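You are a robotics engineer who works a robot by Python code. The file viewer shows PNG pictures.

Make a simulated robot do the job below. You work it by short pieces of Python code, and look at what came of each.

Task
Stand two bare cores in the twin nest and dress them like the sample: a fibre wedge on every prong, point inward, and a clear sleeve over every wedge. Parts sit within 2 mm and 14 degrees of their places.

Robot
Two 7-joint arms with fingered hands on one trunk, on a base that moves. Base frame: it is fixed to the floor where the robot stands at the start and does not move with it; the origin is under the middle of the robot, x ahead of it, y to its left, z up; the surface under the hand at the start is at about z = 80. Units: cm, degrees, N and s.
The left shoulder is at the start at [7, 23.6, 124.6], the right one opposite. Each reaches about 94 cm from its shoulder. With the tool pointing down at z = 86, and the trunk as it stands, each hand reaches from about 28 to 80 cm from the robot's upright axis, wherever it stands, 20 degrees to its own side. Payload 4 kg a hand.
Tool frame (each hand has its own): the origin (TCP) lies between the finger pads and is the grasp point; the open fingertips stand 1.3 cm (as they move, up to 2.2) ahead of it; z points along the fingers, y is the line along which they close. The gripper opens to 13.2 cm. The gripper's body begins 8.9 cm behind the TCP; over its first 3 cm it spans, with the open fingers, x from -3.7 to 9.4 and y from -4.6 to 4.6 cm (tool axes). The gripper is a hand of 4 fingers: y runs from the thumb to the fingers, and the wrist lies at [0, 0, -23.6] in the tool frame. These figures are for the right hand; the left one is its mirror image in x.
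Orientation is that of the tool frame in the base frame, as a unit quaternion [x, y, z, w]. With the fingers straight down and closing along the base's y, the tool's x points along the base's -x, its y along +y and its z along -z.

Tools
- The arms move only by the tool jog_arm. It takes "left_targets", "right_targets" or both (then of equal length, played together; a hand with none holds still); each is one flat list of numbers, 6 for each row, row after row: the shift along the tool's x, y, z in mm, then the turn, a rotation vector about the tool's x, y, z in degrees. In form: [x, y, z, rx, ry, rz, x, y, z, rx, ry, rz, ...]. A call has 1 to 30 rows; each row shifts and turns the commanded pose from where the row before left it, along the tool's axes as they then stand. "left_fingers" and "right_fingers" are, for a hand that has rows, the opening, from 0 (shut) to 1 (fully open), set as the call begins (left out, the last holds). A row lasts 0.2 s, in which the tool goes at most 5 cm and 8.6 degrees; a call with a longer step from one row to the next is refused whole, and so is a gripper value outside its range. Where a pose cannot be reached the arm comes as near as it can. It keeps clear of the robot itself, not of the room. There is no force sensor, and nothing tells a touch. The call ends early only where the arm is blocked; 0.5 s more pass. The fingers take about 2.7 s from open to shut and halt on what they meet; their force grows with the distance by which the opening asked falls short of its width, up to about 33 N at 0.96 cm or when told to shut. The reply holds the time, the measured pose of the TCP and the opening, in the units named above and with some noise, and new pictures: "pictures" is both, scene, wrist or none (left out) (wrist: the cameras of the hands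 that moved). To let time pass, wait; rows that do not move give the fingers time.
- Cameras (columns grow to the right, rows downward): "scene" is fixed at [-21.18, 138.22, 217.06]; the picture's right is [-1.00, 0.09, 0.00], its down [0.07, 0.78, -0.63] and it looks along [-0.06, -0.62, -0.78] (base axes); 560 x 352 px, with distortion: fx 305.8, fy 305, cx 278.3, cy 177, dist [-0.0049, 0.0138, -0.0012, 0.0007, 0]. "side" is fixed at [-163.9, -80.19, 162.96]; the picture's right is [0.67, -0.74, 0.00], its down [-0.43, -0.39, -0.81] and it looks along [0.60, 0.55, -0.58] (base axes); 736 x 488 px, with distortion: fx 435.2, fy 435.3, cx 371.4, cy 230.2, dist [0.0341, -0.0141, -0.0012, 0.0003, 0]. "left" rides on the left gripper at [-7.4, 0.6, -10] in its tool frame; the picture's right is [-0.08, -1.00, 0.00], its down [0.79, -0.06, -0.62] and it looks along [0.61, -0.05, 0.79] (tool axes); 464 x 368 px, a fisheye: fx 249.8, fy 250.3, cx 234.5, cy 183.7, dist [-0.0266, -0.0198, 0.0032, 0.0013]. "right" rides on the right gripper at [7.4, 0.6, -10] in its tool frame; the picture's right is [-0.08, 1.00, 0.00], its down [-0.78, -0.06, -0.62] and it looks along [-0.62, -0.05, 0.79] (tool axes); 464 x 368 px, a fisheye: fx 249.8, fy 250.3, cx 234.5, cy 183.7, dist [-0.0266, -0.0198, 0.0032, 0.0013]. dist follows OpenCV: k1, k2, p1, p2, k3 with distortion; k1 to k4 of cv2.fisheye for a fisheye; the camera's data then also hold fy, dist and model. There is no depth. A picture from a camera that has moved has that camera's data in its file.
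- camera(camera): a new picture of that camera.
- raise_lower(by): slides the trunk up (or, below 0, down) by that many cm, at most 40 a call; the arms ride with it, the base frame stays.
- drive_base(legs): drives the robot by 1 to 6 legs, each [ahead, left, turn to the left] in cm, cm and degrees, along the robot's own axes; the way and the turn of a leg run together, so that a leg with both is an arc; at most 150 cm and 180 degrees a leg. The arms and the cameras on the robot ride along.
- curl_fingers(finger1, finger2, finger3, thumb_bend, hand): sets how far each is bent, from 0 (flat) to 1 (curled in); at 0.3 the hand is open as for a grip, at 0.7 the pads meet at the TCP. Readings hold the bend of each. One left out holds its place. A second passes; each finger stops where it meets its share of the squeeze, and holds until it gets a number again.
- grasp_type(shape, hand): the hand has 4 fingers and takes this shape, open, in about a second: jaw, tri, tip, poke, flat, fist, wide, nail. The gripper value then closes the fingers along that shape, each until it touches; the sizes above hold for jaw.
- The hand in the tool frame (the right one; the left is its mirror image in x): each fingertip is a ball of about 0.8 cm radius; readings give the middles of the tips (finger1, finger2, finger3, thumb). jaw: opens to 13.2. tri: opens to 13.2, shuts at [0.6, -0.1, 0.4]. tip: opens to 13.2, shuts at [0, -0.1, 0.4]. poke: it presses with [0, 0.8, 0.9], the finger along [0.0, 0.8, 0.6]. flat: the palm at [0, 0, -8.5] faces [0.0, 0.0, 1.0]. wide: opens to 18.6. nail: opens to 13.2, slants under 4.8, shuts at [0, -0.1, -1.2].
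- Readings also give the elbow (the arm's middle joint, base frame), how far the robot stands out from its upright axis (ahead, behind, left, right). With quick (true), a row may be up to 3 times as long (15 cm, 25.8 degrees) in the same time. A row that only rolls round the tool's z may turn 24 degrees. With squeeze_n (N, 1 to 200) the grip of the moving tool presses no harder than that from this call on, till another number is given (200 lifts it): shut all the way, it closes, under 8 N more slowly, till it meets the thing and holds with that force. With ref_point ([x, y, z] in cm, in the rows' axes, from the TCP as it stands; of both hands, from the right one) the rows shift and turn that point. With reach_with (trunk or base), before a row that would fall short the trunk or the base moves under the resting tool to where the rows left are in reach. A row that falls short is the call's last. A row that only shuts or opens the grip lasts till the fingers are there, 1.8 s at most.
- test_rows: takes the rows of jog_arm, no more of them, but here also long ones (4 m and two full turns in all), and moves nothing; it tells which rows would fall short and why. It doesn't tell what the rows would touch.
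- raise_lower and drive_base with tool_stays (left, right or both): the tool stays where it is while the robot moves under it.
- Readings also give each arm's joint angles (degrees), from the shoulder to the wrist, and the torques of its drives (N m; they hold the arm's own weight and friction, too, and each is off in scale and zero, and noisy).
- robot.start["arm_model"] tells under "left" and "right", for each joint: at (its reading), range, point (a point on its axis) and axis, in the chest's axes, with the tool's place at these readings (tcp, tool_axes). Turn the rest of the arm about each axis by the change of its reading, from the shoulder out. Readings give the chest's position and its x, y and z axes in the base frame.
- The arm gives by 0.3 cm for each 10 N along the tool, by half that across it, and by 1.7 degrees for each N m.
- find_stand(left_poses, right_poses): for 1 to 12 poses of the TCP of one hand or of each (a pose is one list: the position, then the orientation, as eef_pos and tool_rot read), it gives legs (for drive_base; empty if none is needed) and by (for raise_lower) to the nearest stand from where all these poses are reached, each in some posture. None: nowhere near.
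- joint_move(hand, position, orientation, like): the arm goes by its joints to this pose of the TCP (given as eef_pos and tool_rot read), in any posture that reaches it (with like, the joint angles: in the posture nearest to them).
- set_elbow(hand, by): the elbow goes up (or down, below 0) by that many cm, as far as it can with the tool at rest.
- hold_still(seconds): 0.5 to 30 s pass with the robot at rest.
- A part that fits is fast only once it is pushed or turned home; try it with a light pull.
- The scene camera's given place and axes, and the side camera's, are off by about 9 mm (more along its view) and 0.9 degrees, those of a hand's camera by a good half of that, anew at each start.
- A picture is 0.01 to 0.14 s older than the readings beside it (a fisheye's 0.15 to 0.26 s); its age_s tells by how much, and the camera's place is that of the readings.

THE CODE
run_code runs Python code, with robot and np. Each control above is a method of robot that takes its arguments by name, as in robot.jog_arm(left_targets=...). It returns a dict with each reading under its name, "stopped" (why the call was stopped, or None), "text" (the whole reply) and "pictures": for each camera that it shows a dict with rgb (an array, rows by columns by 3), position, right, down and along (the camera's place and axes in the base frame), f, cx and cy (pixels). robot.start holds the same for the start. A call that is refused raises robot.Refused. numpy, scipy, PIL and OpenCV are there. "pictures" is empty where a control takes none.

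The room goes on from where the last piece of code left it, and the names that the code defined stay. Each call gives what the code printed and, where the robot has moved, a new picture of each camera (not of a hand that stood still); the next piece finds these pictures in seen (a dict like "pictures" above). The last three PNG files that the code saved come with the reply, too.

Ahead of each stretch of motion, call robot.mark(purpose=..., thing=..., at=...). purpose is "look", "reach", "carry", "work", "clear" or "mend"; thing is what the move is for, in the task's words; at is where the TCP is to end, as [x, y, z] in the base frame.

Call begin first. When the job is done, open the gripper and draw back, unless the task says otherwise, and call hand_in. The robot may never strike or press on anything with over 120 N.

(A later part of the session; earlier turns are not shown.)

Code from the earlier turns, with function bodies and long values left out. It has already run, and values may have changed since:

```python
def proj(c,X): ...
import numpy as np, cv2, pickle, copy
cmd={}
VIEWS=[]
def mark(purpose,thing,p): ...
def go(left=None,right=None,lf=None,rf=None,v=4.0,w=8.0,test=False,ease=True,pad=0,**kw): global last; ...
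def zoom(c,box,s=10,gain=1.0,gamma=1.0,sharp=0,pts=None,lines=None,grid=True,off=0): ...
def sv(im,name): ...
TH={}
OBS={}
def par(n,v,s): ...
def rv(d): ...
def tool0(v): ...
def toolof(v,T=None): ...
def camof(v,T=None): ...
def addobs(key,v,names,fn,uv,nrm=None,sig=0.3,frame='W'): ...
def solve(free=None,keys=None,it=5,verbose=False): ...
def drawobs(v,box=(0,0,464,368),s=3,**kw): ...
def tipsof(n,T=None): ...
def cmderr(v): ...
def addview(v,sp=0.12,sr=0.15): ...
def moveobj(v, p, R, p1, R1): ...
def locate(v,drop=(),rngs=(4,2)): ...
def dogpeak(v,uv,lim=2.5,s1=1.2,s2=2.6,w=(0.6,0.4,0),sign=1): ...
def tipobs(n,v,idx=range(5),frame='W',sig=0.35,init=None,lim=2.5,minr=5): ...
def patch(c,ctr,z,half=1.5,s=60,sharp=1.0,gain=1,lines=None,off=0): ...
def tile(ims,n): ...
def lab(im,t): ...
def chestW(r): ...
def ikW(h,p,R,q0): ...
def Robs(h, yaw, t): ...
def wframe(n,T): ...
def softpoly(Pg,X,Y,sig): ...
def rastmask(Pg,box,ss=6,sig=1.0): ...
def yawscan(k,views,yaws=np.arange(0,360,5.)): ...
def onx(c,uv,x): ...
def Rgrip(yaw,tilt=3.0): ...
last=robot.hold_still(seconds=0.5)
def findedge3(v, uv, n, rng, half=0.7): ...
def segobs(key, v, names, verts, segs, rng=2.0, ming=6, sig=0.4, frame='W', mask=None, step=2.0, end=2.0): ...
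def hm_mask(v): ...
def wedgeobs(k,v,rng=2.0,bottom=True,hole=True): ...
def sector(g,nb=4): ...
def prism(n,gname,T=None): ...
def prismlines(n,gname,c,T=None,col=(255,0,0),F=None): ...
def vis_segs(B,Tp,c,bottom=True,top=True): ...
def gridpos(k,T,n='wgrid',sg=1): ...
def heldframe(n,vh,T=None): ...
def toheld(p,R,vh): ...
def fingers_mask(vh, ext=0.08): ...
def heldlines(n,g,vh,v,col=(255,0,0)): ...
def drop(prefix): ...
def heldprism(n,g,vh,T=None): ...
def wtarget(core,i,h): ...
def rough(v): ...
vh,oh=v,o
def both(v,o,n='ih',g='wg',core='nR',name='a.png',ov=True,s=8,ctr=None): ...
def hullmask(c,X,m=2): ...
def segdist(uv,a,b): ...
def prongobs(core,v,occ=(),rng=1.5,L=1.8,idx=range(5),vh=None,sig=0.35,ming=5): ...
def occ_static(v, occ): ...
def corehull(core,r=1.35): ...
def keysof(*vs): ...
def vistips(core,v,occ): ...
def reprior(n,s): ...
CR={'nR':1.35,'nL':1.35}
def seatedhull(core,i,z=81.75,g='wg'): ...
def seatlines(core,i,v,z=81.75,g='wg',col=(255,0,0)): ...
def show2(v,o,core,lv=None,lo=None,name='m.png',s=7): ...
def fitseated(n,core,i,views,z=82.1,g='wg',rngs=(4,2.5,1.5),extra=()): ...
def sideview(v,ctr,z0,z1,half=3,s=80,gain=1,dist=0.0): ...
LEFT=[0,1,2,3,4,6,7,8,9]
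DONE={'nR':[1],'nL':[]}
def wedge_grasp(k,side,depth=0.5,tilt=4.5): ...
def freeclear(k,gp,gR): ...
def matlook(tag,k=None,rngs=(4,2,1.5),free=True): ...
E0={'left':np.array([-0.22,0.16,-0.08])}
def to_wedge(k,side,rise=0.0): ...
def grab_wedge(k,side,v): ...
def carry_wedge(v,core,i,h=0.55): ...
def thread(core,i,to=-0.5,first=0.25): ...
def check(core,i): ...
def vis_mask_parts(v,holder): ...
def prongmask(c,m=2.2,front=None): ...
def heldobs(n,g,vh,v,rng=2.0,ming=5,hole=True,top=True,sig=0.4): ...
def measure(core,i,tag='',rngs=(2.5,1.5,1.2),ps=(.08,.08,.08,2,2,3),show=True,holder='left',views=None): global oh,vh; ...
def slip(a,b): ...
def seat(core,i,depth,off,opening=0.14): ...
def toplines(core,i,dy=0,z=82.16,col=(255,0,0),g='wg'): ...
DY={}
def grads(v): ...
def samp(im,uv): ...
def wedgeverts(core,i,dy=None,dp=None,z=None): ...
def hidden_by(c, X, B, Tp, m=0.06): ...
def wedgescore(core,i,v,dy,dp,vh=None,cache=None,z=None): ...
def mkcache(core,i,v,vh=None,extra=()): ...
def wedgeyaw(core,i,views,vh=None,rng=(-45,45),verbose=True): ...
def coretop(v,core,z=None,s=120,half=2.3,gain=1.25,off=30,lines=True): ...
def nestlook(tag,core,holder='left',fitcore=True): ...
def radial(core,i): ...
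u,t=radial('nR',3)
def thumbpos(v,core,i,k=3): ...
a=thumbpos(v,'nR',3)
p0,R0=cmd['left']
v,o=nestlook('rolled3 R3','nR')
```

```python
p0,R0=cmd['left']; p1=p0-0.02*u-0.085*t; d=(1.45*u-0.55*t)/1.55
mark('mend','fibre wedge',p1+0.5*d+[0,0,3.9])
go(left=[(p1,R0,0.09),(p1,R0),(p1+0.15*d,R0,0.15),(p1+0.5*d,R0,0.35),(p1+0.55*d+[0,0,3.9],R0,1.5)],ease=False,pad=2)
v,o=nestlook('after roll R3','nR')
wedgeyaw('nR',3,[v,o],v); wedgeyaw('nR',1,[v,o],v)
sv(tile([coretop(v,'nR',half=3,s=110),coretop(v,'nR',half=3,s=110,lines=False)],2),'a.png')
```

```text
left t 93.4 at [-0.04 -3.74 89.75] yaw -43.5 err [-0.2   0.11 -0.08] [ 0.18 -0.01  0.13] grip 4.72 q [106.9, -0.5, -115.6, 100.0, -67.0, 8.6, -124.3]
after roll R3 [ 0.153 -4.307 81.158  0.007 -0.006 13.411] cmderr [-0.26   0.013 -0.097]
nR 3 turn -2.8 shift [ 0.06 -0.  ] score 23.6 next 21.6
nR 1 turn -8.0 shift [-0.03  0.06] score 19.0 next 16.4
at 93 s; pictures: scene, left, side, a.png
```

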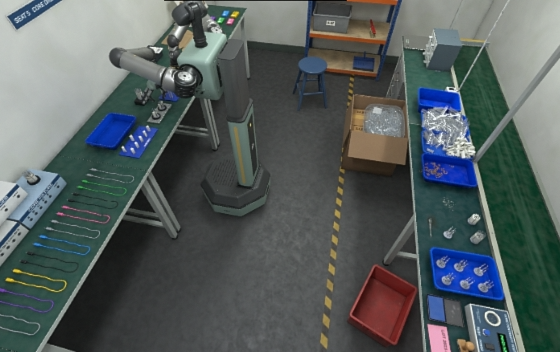

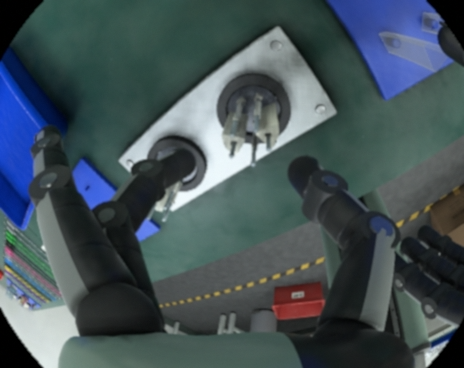

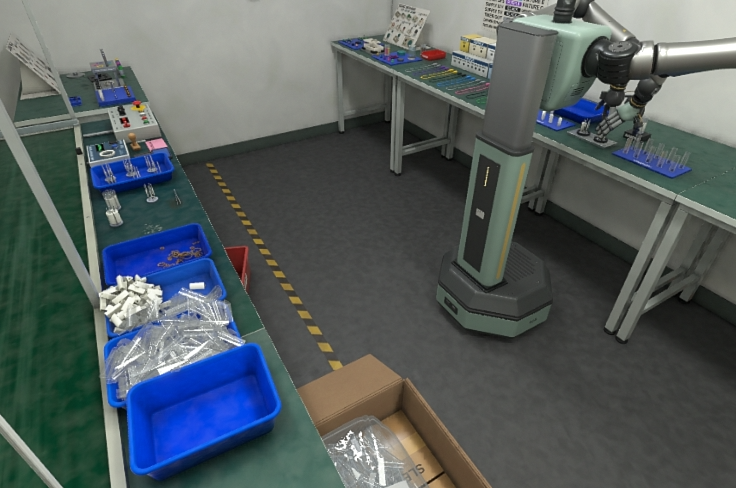

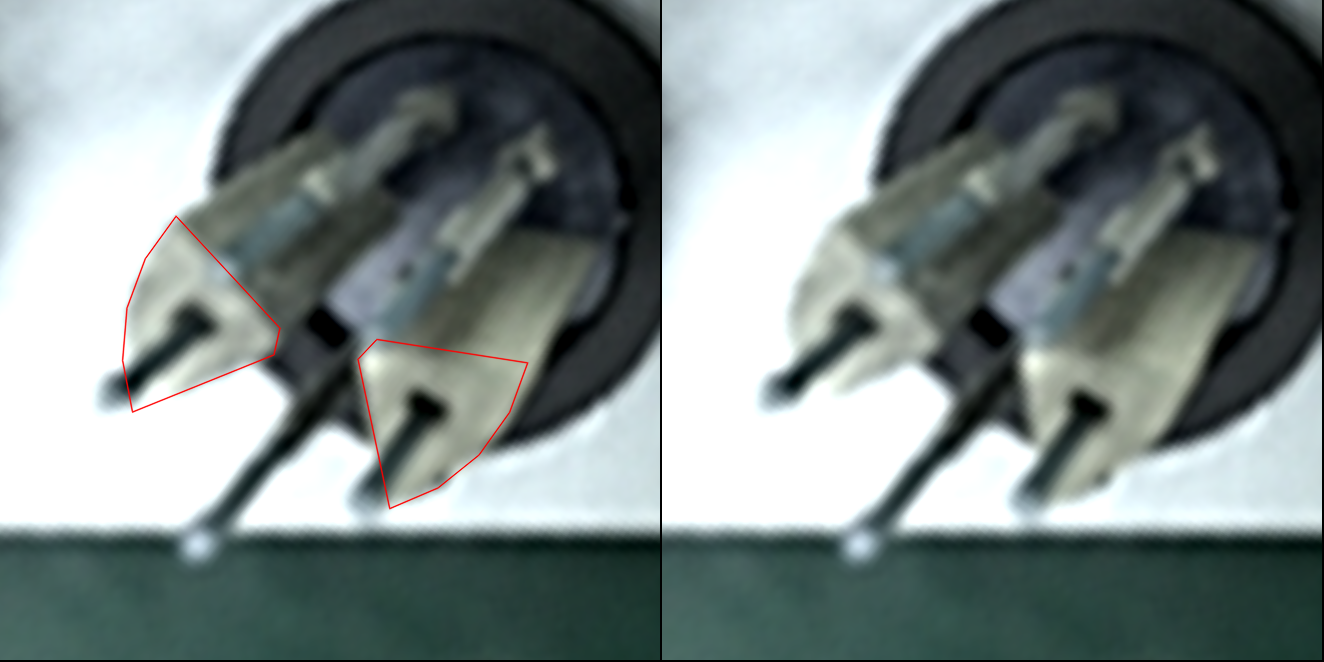

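```python
def measure_free(core,i,tag):
    # held wedge against the prong as it stood before threading
    global TIP0
    off,rot=measure(core,i,tag,rngs=(2,1.5),ps=(.03,.03,.06,0.7,0.7,1))
    p,R=heldframe('ih',vh); d=p-TIP0; d[:2]+=R[:2,2]*(-d[2]*0.5); u,t=radial(core,i)
    print('   against the free prong',d.round(3),'radial %.2f tangential %.2f'%(d@u,d@t),'prong moved',(tipsof(core)[i]-TIP0).round(2))
    return d
def put_wedge(core,i,side,hov):
    global TIP0
    TIP0=tipsof(core)[i].copy()
    thread(core,i)
    d=measure_free(core,i,'in %s%d'%(core,i)); s=slip(hov,vh); print('slip',s)
    assert np.abs(s).max()<1.0 and d[2]<-0.3
    depth=-2.25 if side=='F' else -2.05
    p0,R0=cmd['left']; lat=np.r_[-0.8*np.clip(d[:2],-.12,.12),0]
    go(left=[(p0+lat+[0,0,-1.5-d[2]],R0,0.6),(p0+lat+[0,0,depth-d[2]],R0,0.35)],ease=False,pad=2)
    d=measure_free(core,i,'deep %s%d'%(core,i)); s=slip(hov,vh); print('slip',s)
    return d
def let_wedge(core,i,d):
    p0,R0=cmd['left']
    if np.abs(d[:2]).max()>0.05: go(left=[(p0+np.r_[-np.clip(d[:2],-.15,.15),0],R0)])
    b=cmd['left'][0]; mark('clear','fibre wedge',b+[0,0,1.7])
    go(left=[cmd['left']],lf=0.14)
    u,t=radial(core,i)
    go(left=[(b+0.15*u+[0,0,0.6],R0,0.6),(b+0.2*u+[0,0,1.7],R0,1.2)],ease=False,pad=2)
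    if i not in DONE[core]: DONE[core].append(i)
    CR[core]=1.9
    v,o=nestlook('up %s%d'%(core,i),core)
    wedgeyaw(core,i,[v,o],v)
    for j in DONE[core]:
        if j!=i: wedgeyaw(core,j,[v,o],v,rng=(DY[(core,j)]-12,DY[(core,j)]+12))
    B,Tp=wedgeverts(core,i); V=np.vstack([B,Tp]); c=camof(o); uu=proj(c,np.r_[TH[core][:2],85]).round().astype(int)
    Z=zoom(o,(uu[0]-35,uu[1]-46,uu[0]+35,uu[1]+46),6,sharp=1,gain=1.5,grid=False,lines=[proj(c,V[[a,b_]]) for a,b_ in vis_segs(B,Tp,c)])[::-1,::-1]
    sv(np.hstack([coretop(v,core),coretop(v,core,lines=False),Z]),'c.png')
    return v,o
def fetch(k,side,core,i):
    v=to_wedge(k,side); print(TH[k])
    vg=grab_wedge(k,side,v); carry_wedge(vg,core,i,h=0.42)
    TH['ih'][2]+=0.12; TH['ih'][0]+=0.06
    return measure(core,i,'hover %s%d'%(core,i),rngs=(3,2,1.5,1.2),ps=(.12,.12,.1,2.5,2.5,3))
off,rot=fetch('w2','F','nL',3); hov=vh
```

```text
w2 psi 6 spare finger clearance (np.float64(0.19), 'w4')
left t 96.7 at [-1.08 27.87 87.49] yaw 6.4 err [-0.24  0.21  0.05] [-0.03 -0.1   0.14] grip 2.53 q [110.1, 47.4, -128.4, 117.7, -67.9, -0.1, -107.3]
[-1.058 27.658 97.574]
psi 7.6 e [-0.304  0.312  0.037] [-0.098 -0.136  0.15 ]
left t 97.8 at [-0.91 27.66 84.43] yaw 7.3 err [-0.14  0.15 -0.09] [-0.17 -0.05 -0.13] grip 2.53 q [103.6, 46.9, -125.8, 114.7, -67.5, -3.5, -107.6]
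left t 99.3 at [-0.92 27.68 84.43] yaw 7.3 err [-0.14  0.17 -0.09] [-0.17 -0.05 -0.13] grip 1.13 q [103.6, 46.9, -125.8, 114.8, -67.5, -3.6, -107.6]
tips [[-2.35, 9.03, -0.18], [0.02, 1.21, 0.3], [2.27, 8.66, 0.02], [-0.01, -1.41, 0.26]]
expected in hand [-0.02  -0.194 -3.867 -4.899  0.055 90.237]
ih [-0.07  -0.285 -3.825 -5.778  0.426 92.199] [0.852]
left t 102.6 at [-0.33  3.52 92.13] yaw -21.9 err [-0.24  0.24 -0.15] [-0.28  0.09  0.05] grip 1.12 q [109.1, 11.1, -114.8, 109.0, -69.8, 9.2, -106.1]
yaw -21.98086380995789
hover nL3 offset [-0.032 -0.065  0.677] rot [ 2.8 -1.  -0.9] | ih [ 0.019 -0.275 -3.625 -2.517  0.317 89.989] sd [0.01 0.01 0.02 0.19 0.26 0.62] sq [0.8] core [ 0.089  4.612 81.154  0.003  0.013 33.061] rms [0.42 0.39] cmderr [-0.324  0.13  -0.094]
at 103 s; pictures: scene, left, side, g.png, m.png
```

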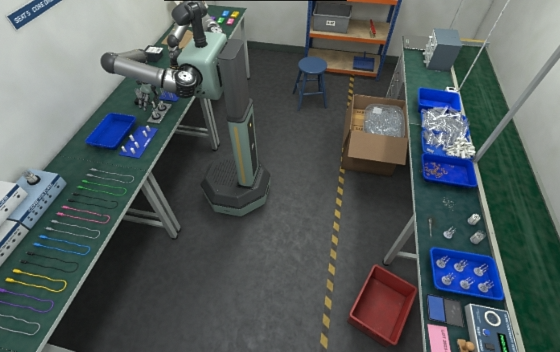

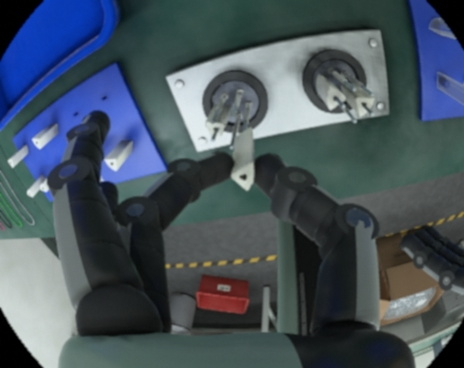

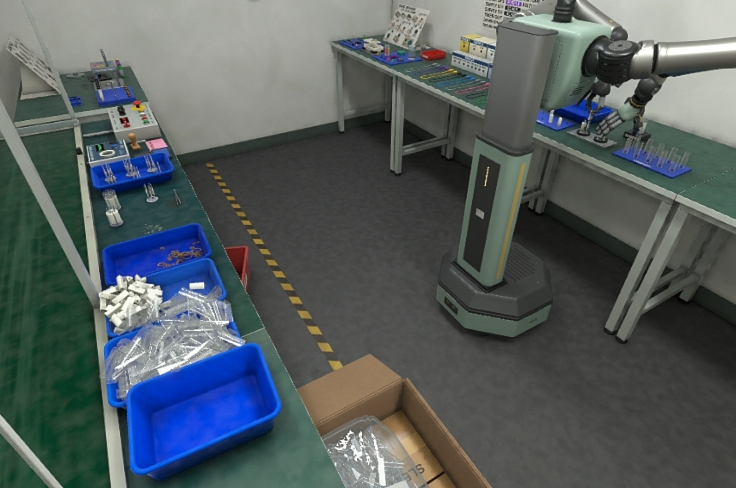

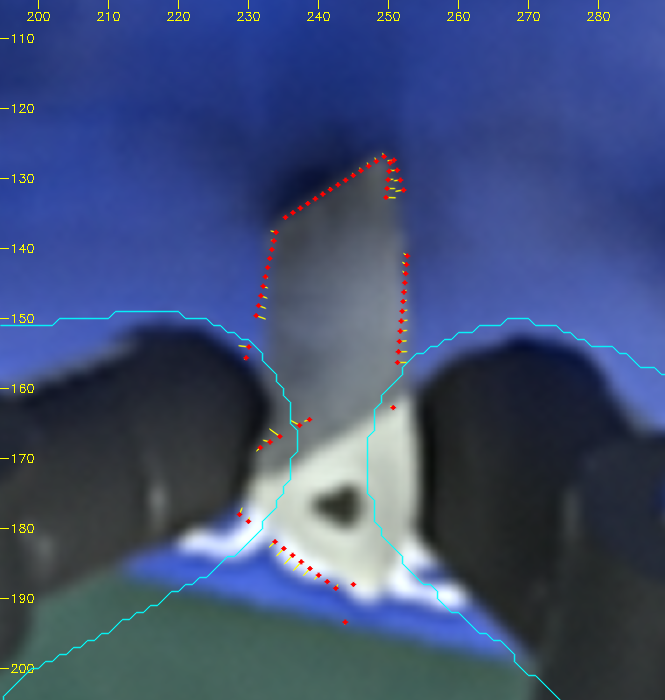

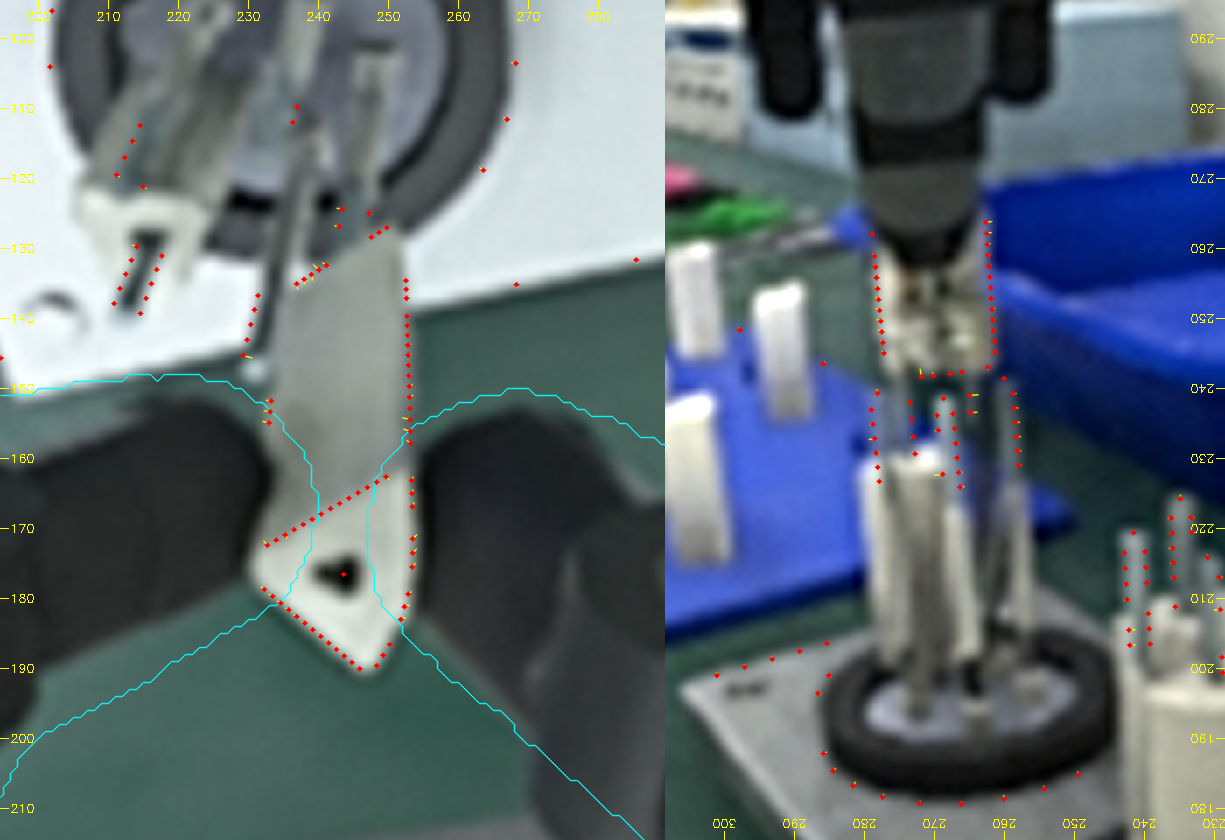

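```python
d=put_wedge('nL',3,'F',hov)
```

```text
left t 103.9 at [-0.26  3.78 91.06] yaw -21.0 err [-0.27  0.26 -0.04] [0.06 0.3  0.04] grip 1.12 q [107.4, 13.6, -115.2, 108.9, -67.6, 8.3, -107.5]
in nL3 offset [ 0.038  0.045 -0.444] rot [-0.7 -0.1  0.6] | ih [ 0.022 -0.336 -3.648 -3.4   -0.154 89.619] sd [0.01 0.01 0.02 0.17 0.25 0.5 ] sq [0.787] core [ 0.103  4.589 81.154  0.017  0.006 31.893] rms [0.28 0.62] cmderr [-0.273  0.195 -0.012]
   against the free prong [ 0.028  0.031 -0.444] radial -0.04 tangential 0.01 prong moved [-0.01 -0.02 -0.  ]
slip [-0.2  0. ]
left t 105.2 at [-0.22  3.68 89.3 ] yaw -21.1 err [-0.21  0.18  0.  ] [ 0.17  0.3  -0.07] grip 1.12 q [105.4, 12.9, -116.4, 107.7, -66.6, 6.4, -108.0]
deep nL3 offset [ 0.112  0.064 -2.301] rot [-0.4  0.2  1.1] | ih [ 0.02  -0.335 -3.614 -3.303  0.241 89.901] sd [0.02 0.01 0.02 0.17 0.26 0.52] sq [0.761] core [ 0.101  4.529 81.154  0.037  0.004 31.723] rms [0.31 0.86] cmderr [-0.181  0.176 -0.097]
   against the free prong [ 0.103 -0.005 -2.302] radial -0.03 tangential 0.10 prong moved [-0.01 -0.08 -0.  ]
slip [-0.2 -0.1]
at 105 s; pictures: scene, left, side, m.png
```

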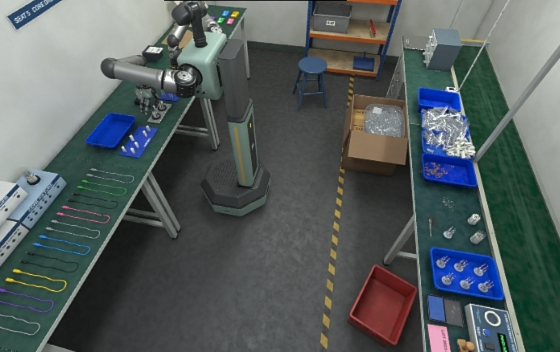

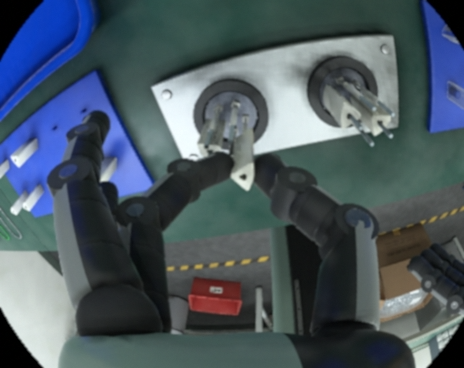

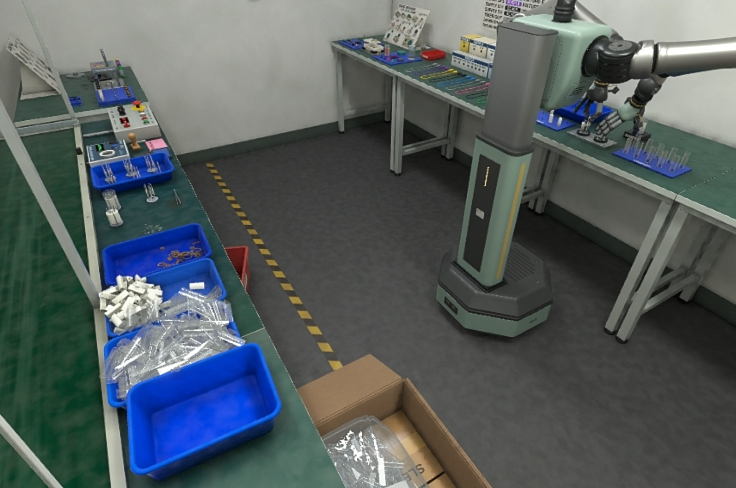

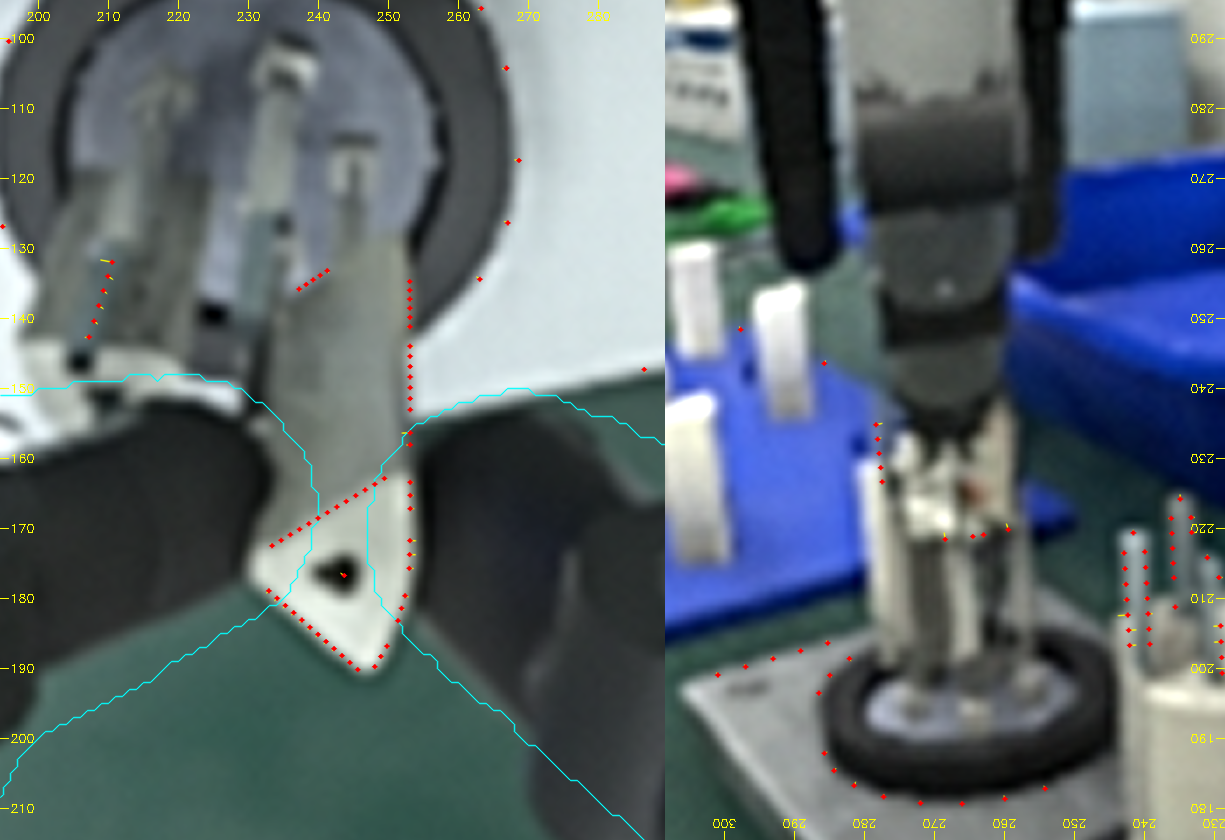

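```python
TH['nL'][:]=[0.07,4.61,81.155,0,0,34.0]
v,o=let_wedge('nL',3,d*0.8)
```

```text
left t 105.6 at [-0.22  3.66 89.15] yaw -21.1 err [-0.13  0.16 -0.15] [ 0.17  0.3  -0.07] grip 1.12 q [105.3, 12.9, -116.5, 107.7, -66.6, 6.3, -107.9]
left t 106.9 at [-0.22  3.65 89.15] yaw -21.0 err [-0.12  0.15 -0.15] [0.06 0.18 0.03] grip 1.84 q [105.3, 12.9, -116.5, 107.7, -66.6, 6.2, -107.9]
left t 107.9 at [-0.18  3.56 90.95] yaw -21.0 err [-0.02  0.24 -0.05] [0.06 0.18 0.03] grip 1.8 q [108.1, 13.0, -115.8, 108.7, -66.9, 8.8, -107.1]
up nL3 [ 0.082  4.671 81.154 -0.002 -0.001 34.03 ] cmderr [-0.076  0.183 -0.041]
nL 3 turn 5.2 shift [-0.06  0.01] score 24.5 next 22.2
nL 1 turn -1.2 shift [ 0.07 -0.01] score 17.4 next 15.3
at 108 s; pictures: scene, left, side, c.png
```

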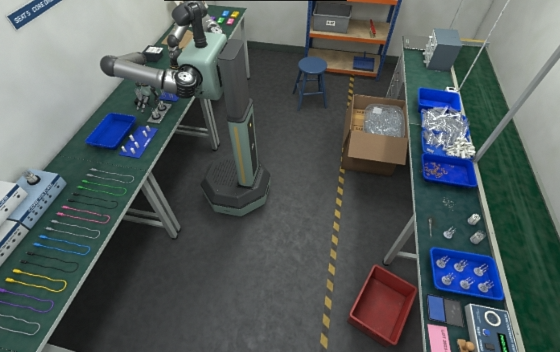

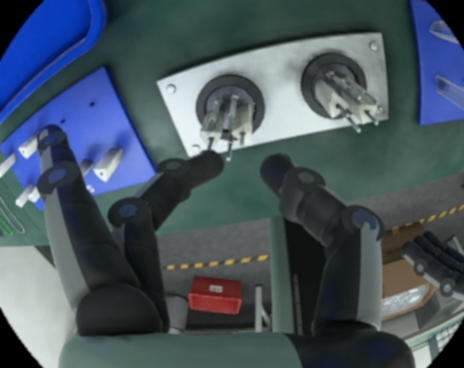

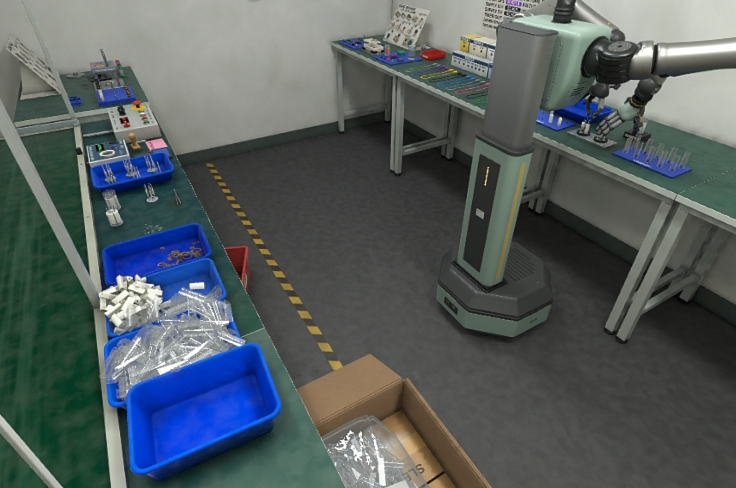

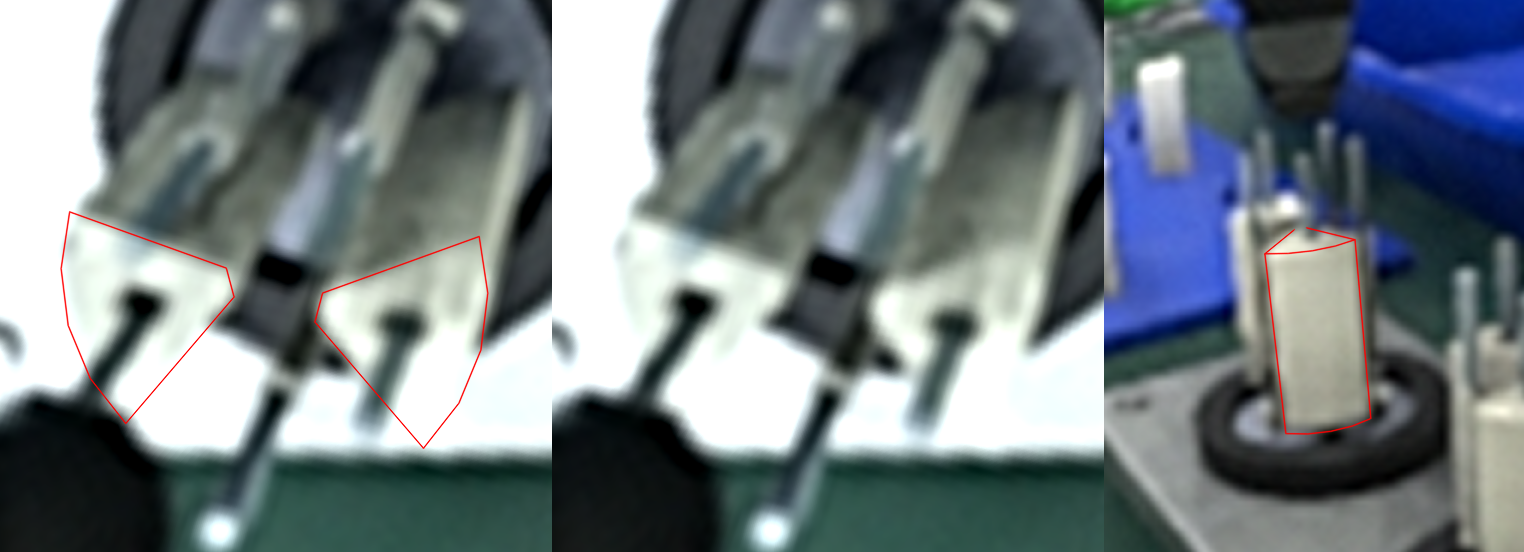

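```python
def grab_wedge(k,side,v):
    gp,gR,psi=wedge_grasp(k,side); e,er=cmderr(v)
    print('psi %.1f'%psi,'e',e,er)
    e=0.7*e+0.3*E0['left']; gRc=rv(-er)@gR
    go(left=[(gp-e+[0,0,1.4],gRc,1.4),(gp-e,gRc,0.9)],ease=False)
    go(left=[cmd['left']],lf=0.05,squeeze_n=6,pad=1)
    w=last['left_grip_width']; print('tips',last['left_fingertips'])
    v=matlook('grip '+k,k,free=False)
    p,R=wframe(k,TH); q=toheld(p,R,v); print('expected in hand',q)
    par('ih',q,[.1,.12,.06,4,4,5]); par('sq',[0.84],0.03)
    hq=dogpeak(v,np.array([241.5,177.]),8,2.2,4.4,sign=-1)[0]
    def hf(T,c):
        p,R=heldframe('ih',v,T); return (p+R@[T['ho'][0],0,T['wg'][4]])[None]
    addobs('ihh',v,['ih'],hf,[hq],None,0.3); solve(['ih'],keysof(v),it=6)
    for rng in(2.5,2,1.5): heldobs('ih','wg',v,v,rng); solve(['ih','sq'],keysof(v),it=3)
    print('ih',TH['ih'],TH['sq']); sv(drawobs(v,(195,105,290,205),5,sharp=1),'g.png'); drop('ih')
    LEFT.remove(int(k[1])); assert 0.75<w<1.5
    for kk in keysof(v): OBS.pop(kk)
    return v
def measure_free(core,i,tag):
    keep={n:TH[n].copy() for n in('nR','nL')}
    off,rot=measure(core,i,tag,rngs=(2,1.5),ps=(.03,.03,.06,0.7,0.7,1))
    p,R=heldframe('ih',vh); d=p-TIP0; d[:2]+=R[:2,2]*(-d[2]*0.5); u,t=radial(core,i)
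    print('   against the free prong',d.round(3),'radial %.2f tangential %.2f'%(d@u,d@t),'prong moved',(tipsof(core)[i]-TIP0).round(2))
    for n in keep: TH[n][:]=keep[n]
    return d
def fetch(k,side,core,i,tilt):
    wedge_grasp.__defaults__=(0.5,tilt)
    v=to_wedge(k,side); print(TH[k])
    gp,gR,psi=wedge_grasp(k,side); fc=freeclear(k,gp,gR); assert fc is None or fc[0]>0.1
    vg=grab_wedge(k,side,v); TH['ih'][2]+=0.16; TH['ih'][0]+=0.08
    carry_wedge(vg,core,i,h=0.5)
    return measure(core,i,'hover %s%d'%(core,i),rngs=(3,2,1.5,1.2),ps=(.12,.12,.1,2.5,2.5,3))
gp,gR,psi=wedge_grasp('w9','T',0.5,2.0); print(freeclear('w9',gp,gR))
off,rot=fetch('w9','T','nL',2,2.0); hov=vh
```

```text
(np.float64(0.07), 'w3')
w9 psi 138 spare finger clearance (np.float64(0.07), 'w3')
left t 113.6 at [ 4.87 37.59 87.52] yaw 138.2 err [-0.25  0.19  0.09] [-0.28  0.22 -0.21] grip 2.57 q [104.0, 58.2, -120.9, 97.1, -70.3, 7.1, -3.6]
[ 4.972 37.642 48.155]
Traceback (most recent call last):
  File "code77", line 36, in <module>
    off,rot=fetch('w9','T','nL',2,2.0); hov=vh
            ~~~~~^^^^^^^^^^^^^^^^^^^^^
  File "code77", line 31, in fetch
    gp,gR,psi=wedge_grasp(k,side); fc=freeclear(k,gp,gR); assert fc is None or fc[0]>0.1
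                                                                 ^^^^^^^^^^^^^^^^^^^^^^^
AssertionError
at 114 s; pictures: scene, left, side
```

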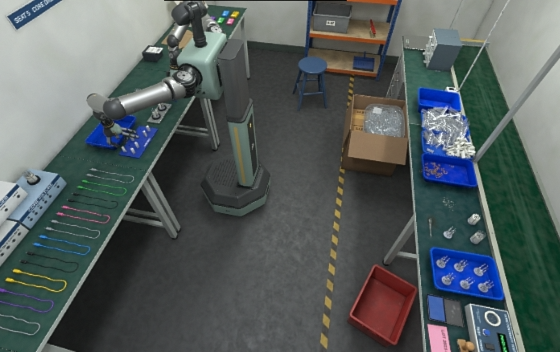

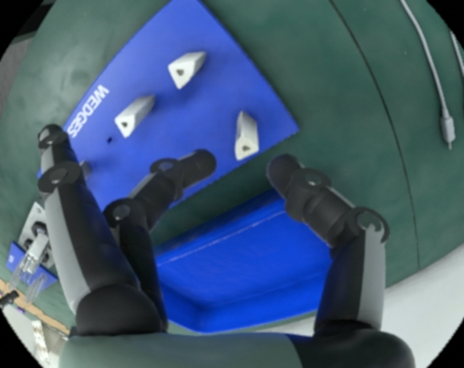

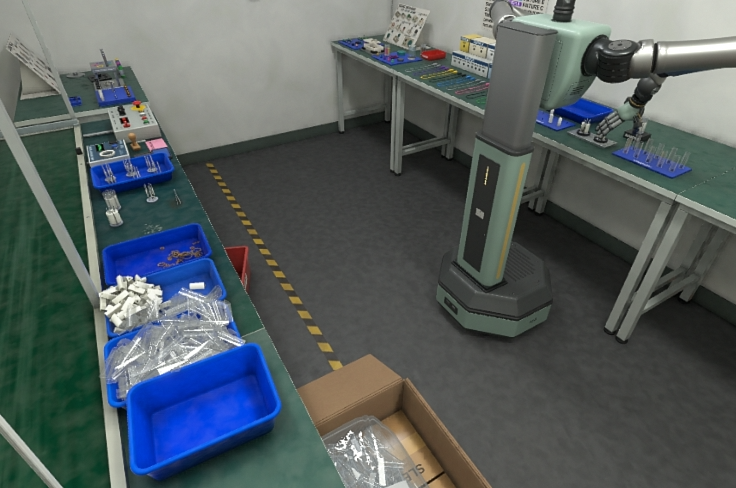

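```python
v=VIEWS[-1]; print(v['tag'],cmderr(v),TH['v%d'%v['id']])
m0=TH['mleft'].copy(); old={n:TH[n].copy() for n in TH}
print(len(OBS),sorted({k[0] for k in OBS}))
for n in('nR','nL'): reprior(n,0.1)
solve(it=3)
for n in('mleft','mright','plate','rL','rR','wgrid','wz','wg','ho','eb'): print(n,TH[n],'d',TH[n]-old[n])
print(cmderr(v))
sv(drawobs(v,(60,0,330,240),4,sharp=1),'a.png')
```

```text
pre w9 (array([-0.433,  0.186,  0.095]), array([-0.055,  0.337, -0.139])) [-0.147 -0.144 -0.094  0.128  0.105  0.007]
310 [-1, 0, 1, 2, 3, 6, 8, 9, 11, 14, 15, 16, 17, 18, 19, 20, 21, 22, 23, 24, 25, 26, 28, 29, 40, 41, 48, 49, 67, 68, 77]
mleft [ 0.045  0.248 -0.281 -0.209  0.092  0.082] d [-0.011  0.014 -0.004 -0.021 -0.016  0.02 ]
mright [-0.623 -0.151  0.45  -0.4   -0.442 -0.115] d [-0.009  0.027 -0.002  0.008  0.003  0.04 ]
plate [ 0.106  0.19  81.121  4.162  9.901 -0.21 ] d [ 0.019  0.018  0.02   0.004  0.001 -0.044]
rL [0.113 4.689] d [0.019 0.016]
rR [ 0.086 -4.307] d [0.016 0.017]
wgrid [-1.057 17.677 -0.207] d [0.031 0.011 0.012]
wz [84.702] d [0.039]
wg [0.735 0.393 0.919 0.66  4.006 0.11 ] d [-0.007 -0.007  0.007  0.005  0.005 -0.014]
ho [-0.032] d [-0.004]
eb [0.365] d [-0.055]
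(array([-0.372,  0.192,  0.118]), array([-0.048,  0.313, -0.132]))
at 114 s; pictures: a.png
```

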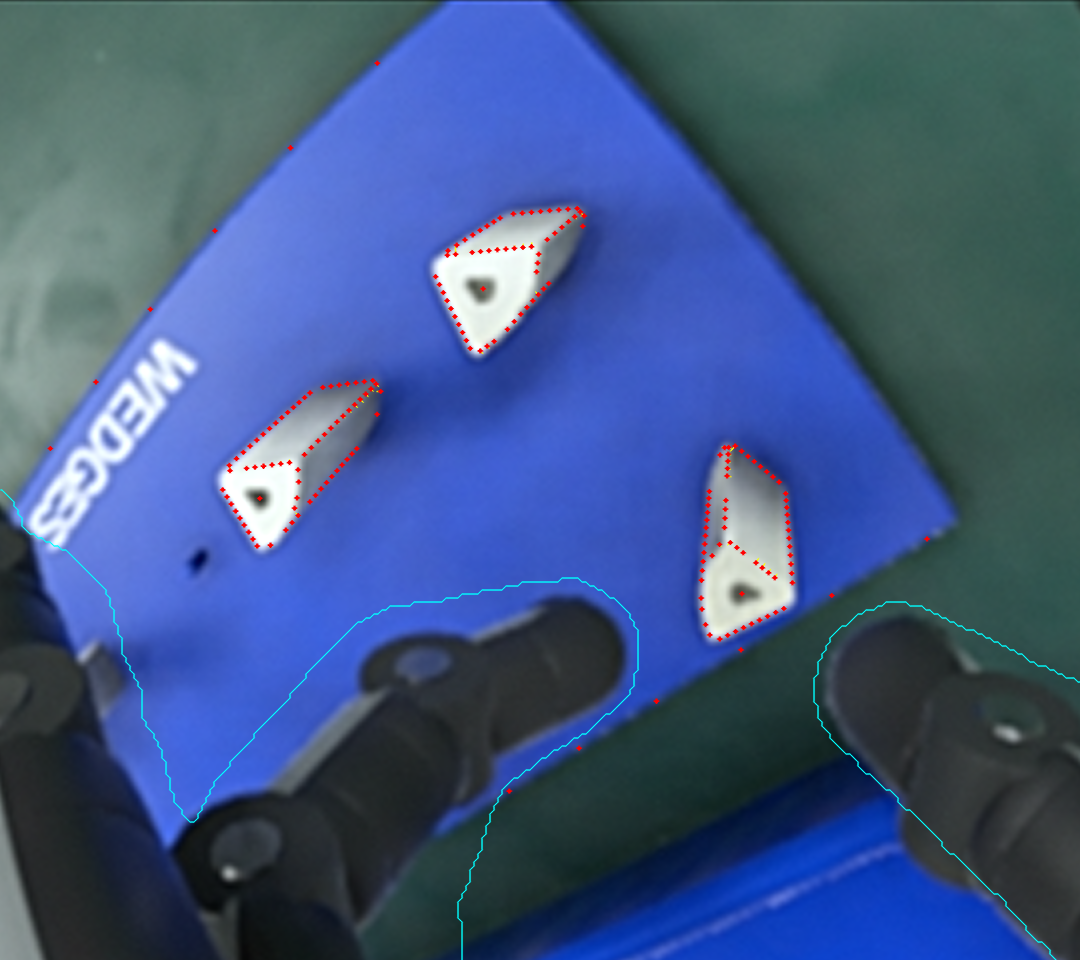

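```python
import time
v=VIEWS[77]
for tilt in (0,2,4,6):
    gp,gR,psi=wedge_grasp('w9','T',0.5,tilt); print(tilt,psi,gp,freeclear('w9',gp,gR))
print(cmd['left'][0], TH['w9'], TH['w3'], TH['w4'])
```

```text
0 137.8429574488881 [ 4.926 37.559 84.582] (np.float64(0.04), 'w3')
2 137.8429574488881 [ 4.935 37.569 84.587] (np.float64(0.11), 'w3')
4 137.8429574488881 [ 4.944 37.579 84.592] (np.float64(0.27), 'w3')
6 137.8429574488881 [ 4.953 37.589 84.596] (np.float64(0.48), 'w3')
[ 5.125 37.399 87.428] [ 5.008 37.65  47.843] [ -1.     32.68  199.949] [ -0.982  37.685 198.888]
at 114 s; pictures: none, as the robot has not moved
```

```python
v=VIEWS[77]; wedge_grasp.__defaults__=(0.5,4.0)
vg=grab_wedge('w9','T',v); TH['ih'][2]+=0.16; TH['ih'][0]+=0.08
carry_wedge(vg,'nL',2,h=0.5)
off,rot=measure('nL',2,'hover',rngs=(3,2,1.5,1.2),ps=(.12,.12,.1,2.5,2.5,3)); hov=vh
```

```text
psi 137.8 e [-0.372  0.192  0.118] [-0.048  0.313 -0.132]
left t 114.6 at [ 5.09 37.72 84.54] yaw 138.2 err [-0.18  0.32  0.01] [ 0.13 -0.11  0.2 ] grip 2.57 q [99.9, 57.0, -121.1, 93.8, -67.0, 7.3, -5.3]
left t 116.1 at [ 5.07 37.72 84.56] yaw 138.2 err [-0.2   0.33  0.03] [ 0.13 -0.11  0.2 ] grip 1.0 q [99.9, 57.0, -121.1, 93.9, -66.9, 7.3, -5.3]
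tips [[-2.34, 9.02, -0.26], [0.02, 1.05, 0.56], [2.37, 9.25, -0.36], [0.12, -1.52, 0.33]]
expected in hand [ -0.029  -0.338  -3.885  -3.501   0.086 -90.417]
ih [ -0.074  -0.322  -3.805  -3.192   0.828 -92.039] [0.847]
left t 119.8 at [-0.92  4.68 92.35] yaw 90.0 err [0.   0.15 0.15] [-0.1   0.06  0.22] grip 0.93 q [107.4, 17.7, -112.5, 108.7, -69.1, 13.6, 0.0]
yaw 89.7943281715085
hover offset [ 0.085 -0.357  0.939] rot [-0.4 -1.6 -0.2] | ih [ -0.02   -0.351  -3.635  -4.931   1.049 -91.801] sd [0.02 0.01 0.03 0.16 0.3  0.64] sq [0.807] core [ 0.115  4.703 81.15  -0.016  0.003 34.497] rms [0.3  0.68] cmderr [-0.164 -0.176  0.277]
at 120 s; pictures: scene, left, side, g.png, m.png
```

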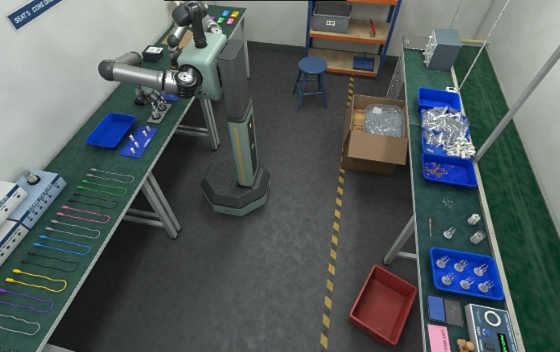

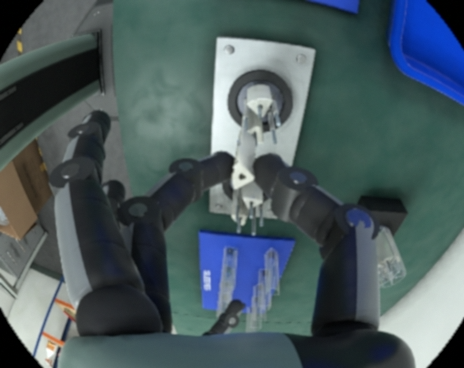

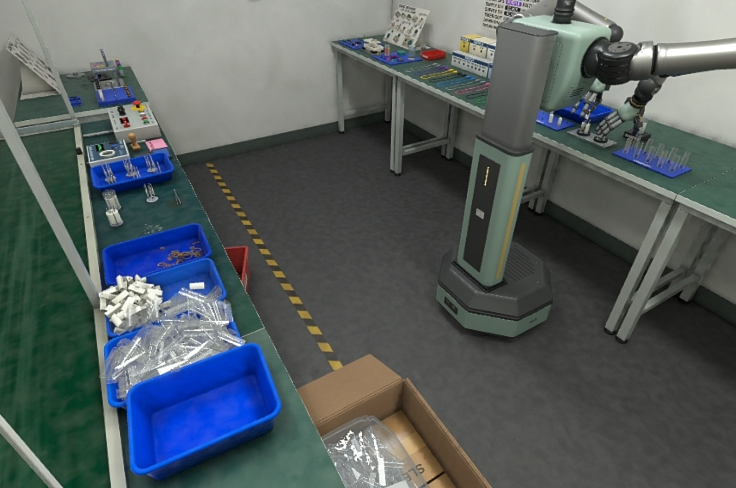

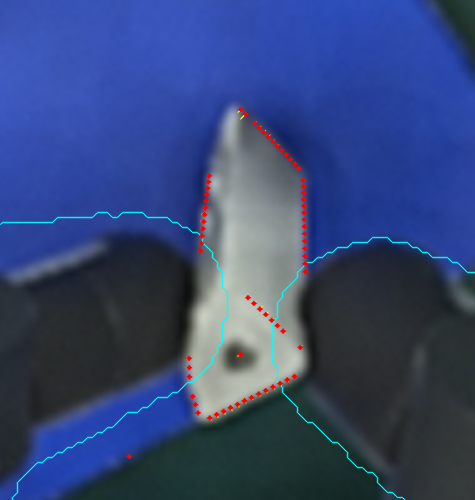

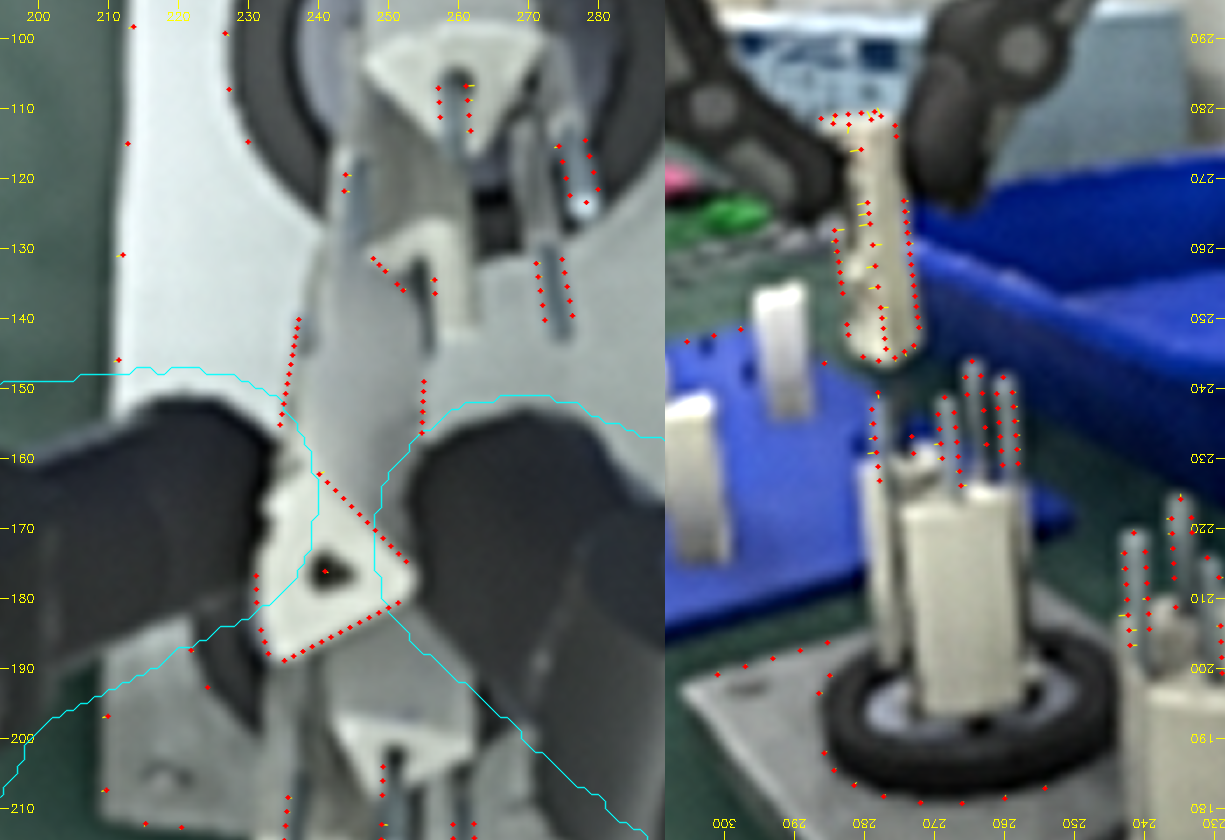

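```python
off,rot=measure('nL',2,'hover b',rngs=(2,1.5,1.2),ps=(.08,.08,.08,2,2,3)); hov=vh
```

```text
hover b offset [ 0.087 -0.364  0.929] rot [-0.3 -1.5  0.5] | ih [ -0.017  -0.348  -3.641  -4.914   0.955 -91.1  ] sd [0.02 0.01 0.03 0.16 0.29 0.63] sq [0.804] core [ 0.126  4.719 81.146 -0.004 -0.012 34.497] rms [0.29 0.58] cmderr [-0.145 -0.171  0.269]
at 120 s; pictures: m.png
```

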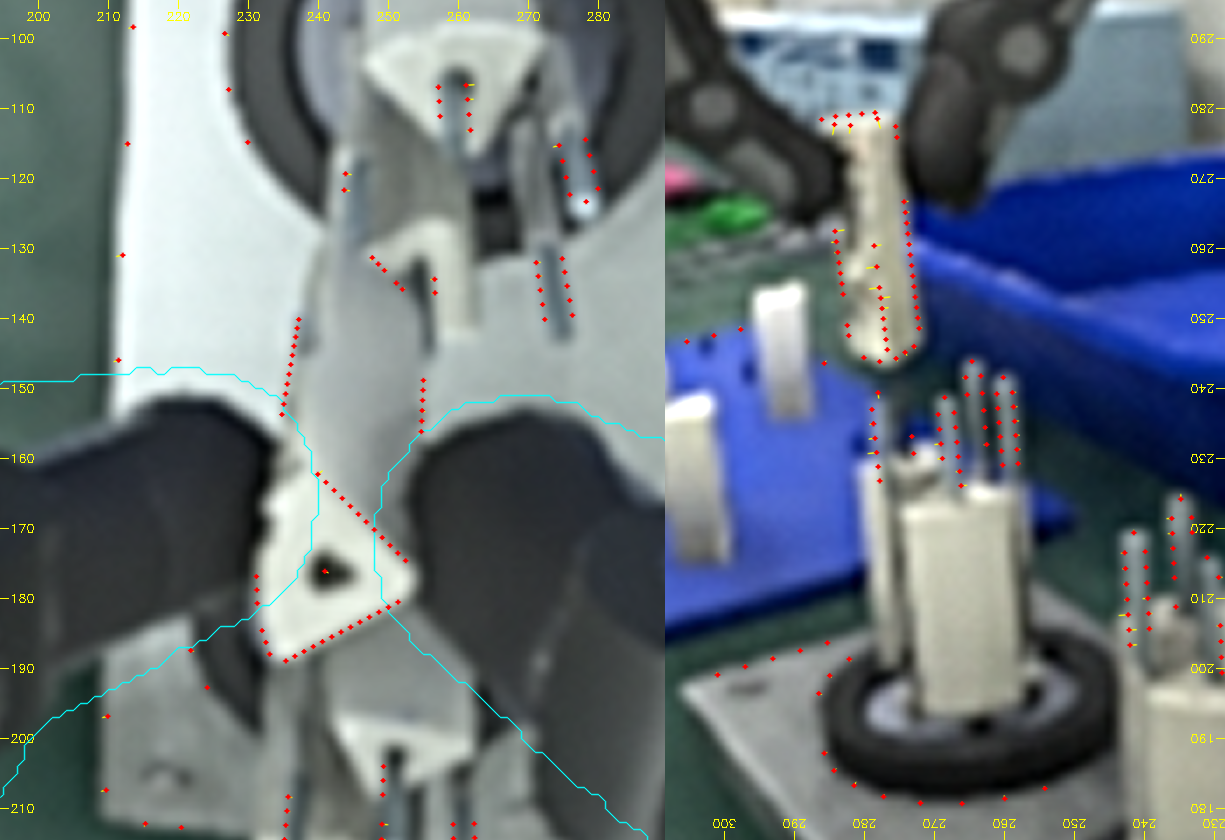

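```python
p,R=heldframe('ih',vh); a,Ra=moveobj(vh,p,R,*wtarget('nL',2,0.3))
go(left=[(a,Ra,0.5)],ease=False,pad=2)
off,rot=measure('nL',2,'hover c',rngs=(2,1.5,1.2),ps=(.05,.05,.05,1.5,1.5,2)); hov=vh
```

```text
left t 120.7 at [-1.    4.96 91.82] yaw 89.4 err [-0.08  0.08  0.25] [0.13 0.25 0.08] grip 0.93 q [106.7, 17.6, -113.3, 107.3, -69.3, 15.0, -2.0]
hover c offset [-0.023  0.396  0.179] rot [0.6 0.8 0.5] | ih [ -0.026  -0.324  -3.702  -4.4     0.527 -90.225] sd [0.02 0.01 0.03 0.18 0.28 0.56] sq [0.783] core [ 0.123  4.712 81.145  0.009 -0.021 34.881] rms [0.28 0.56] cmderr [-0.127  0.207  0.205]
at 121 s; pictures: scene, left, side, m.png
```

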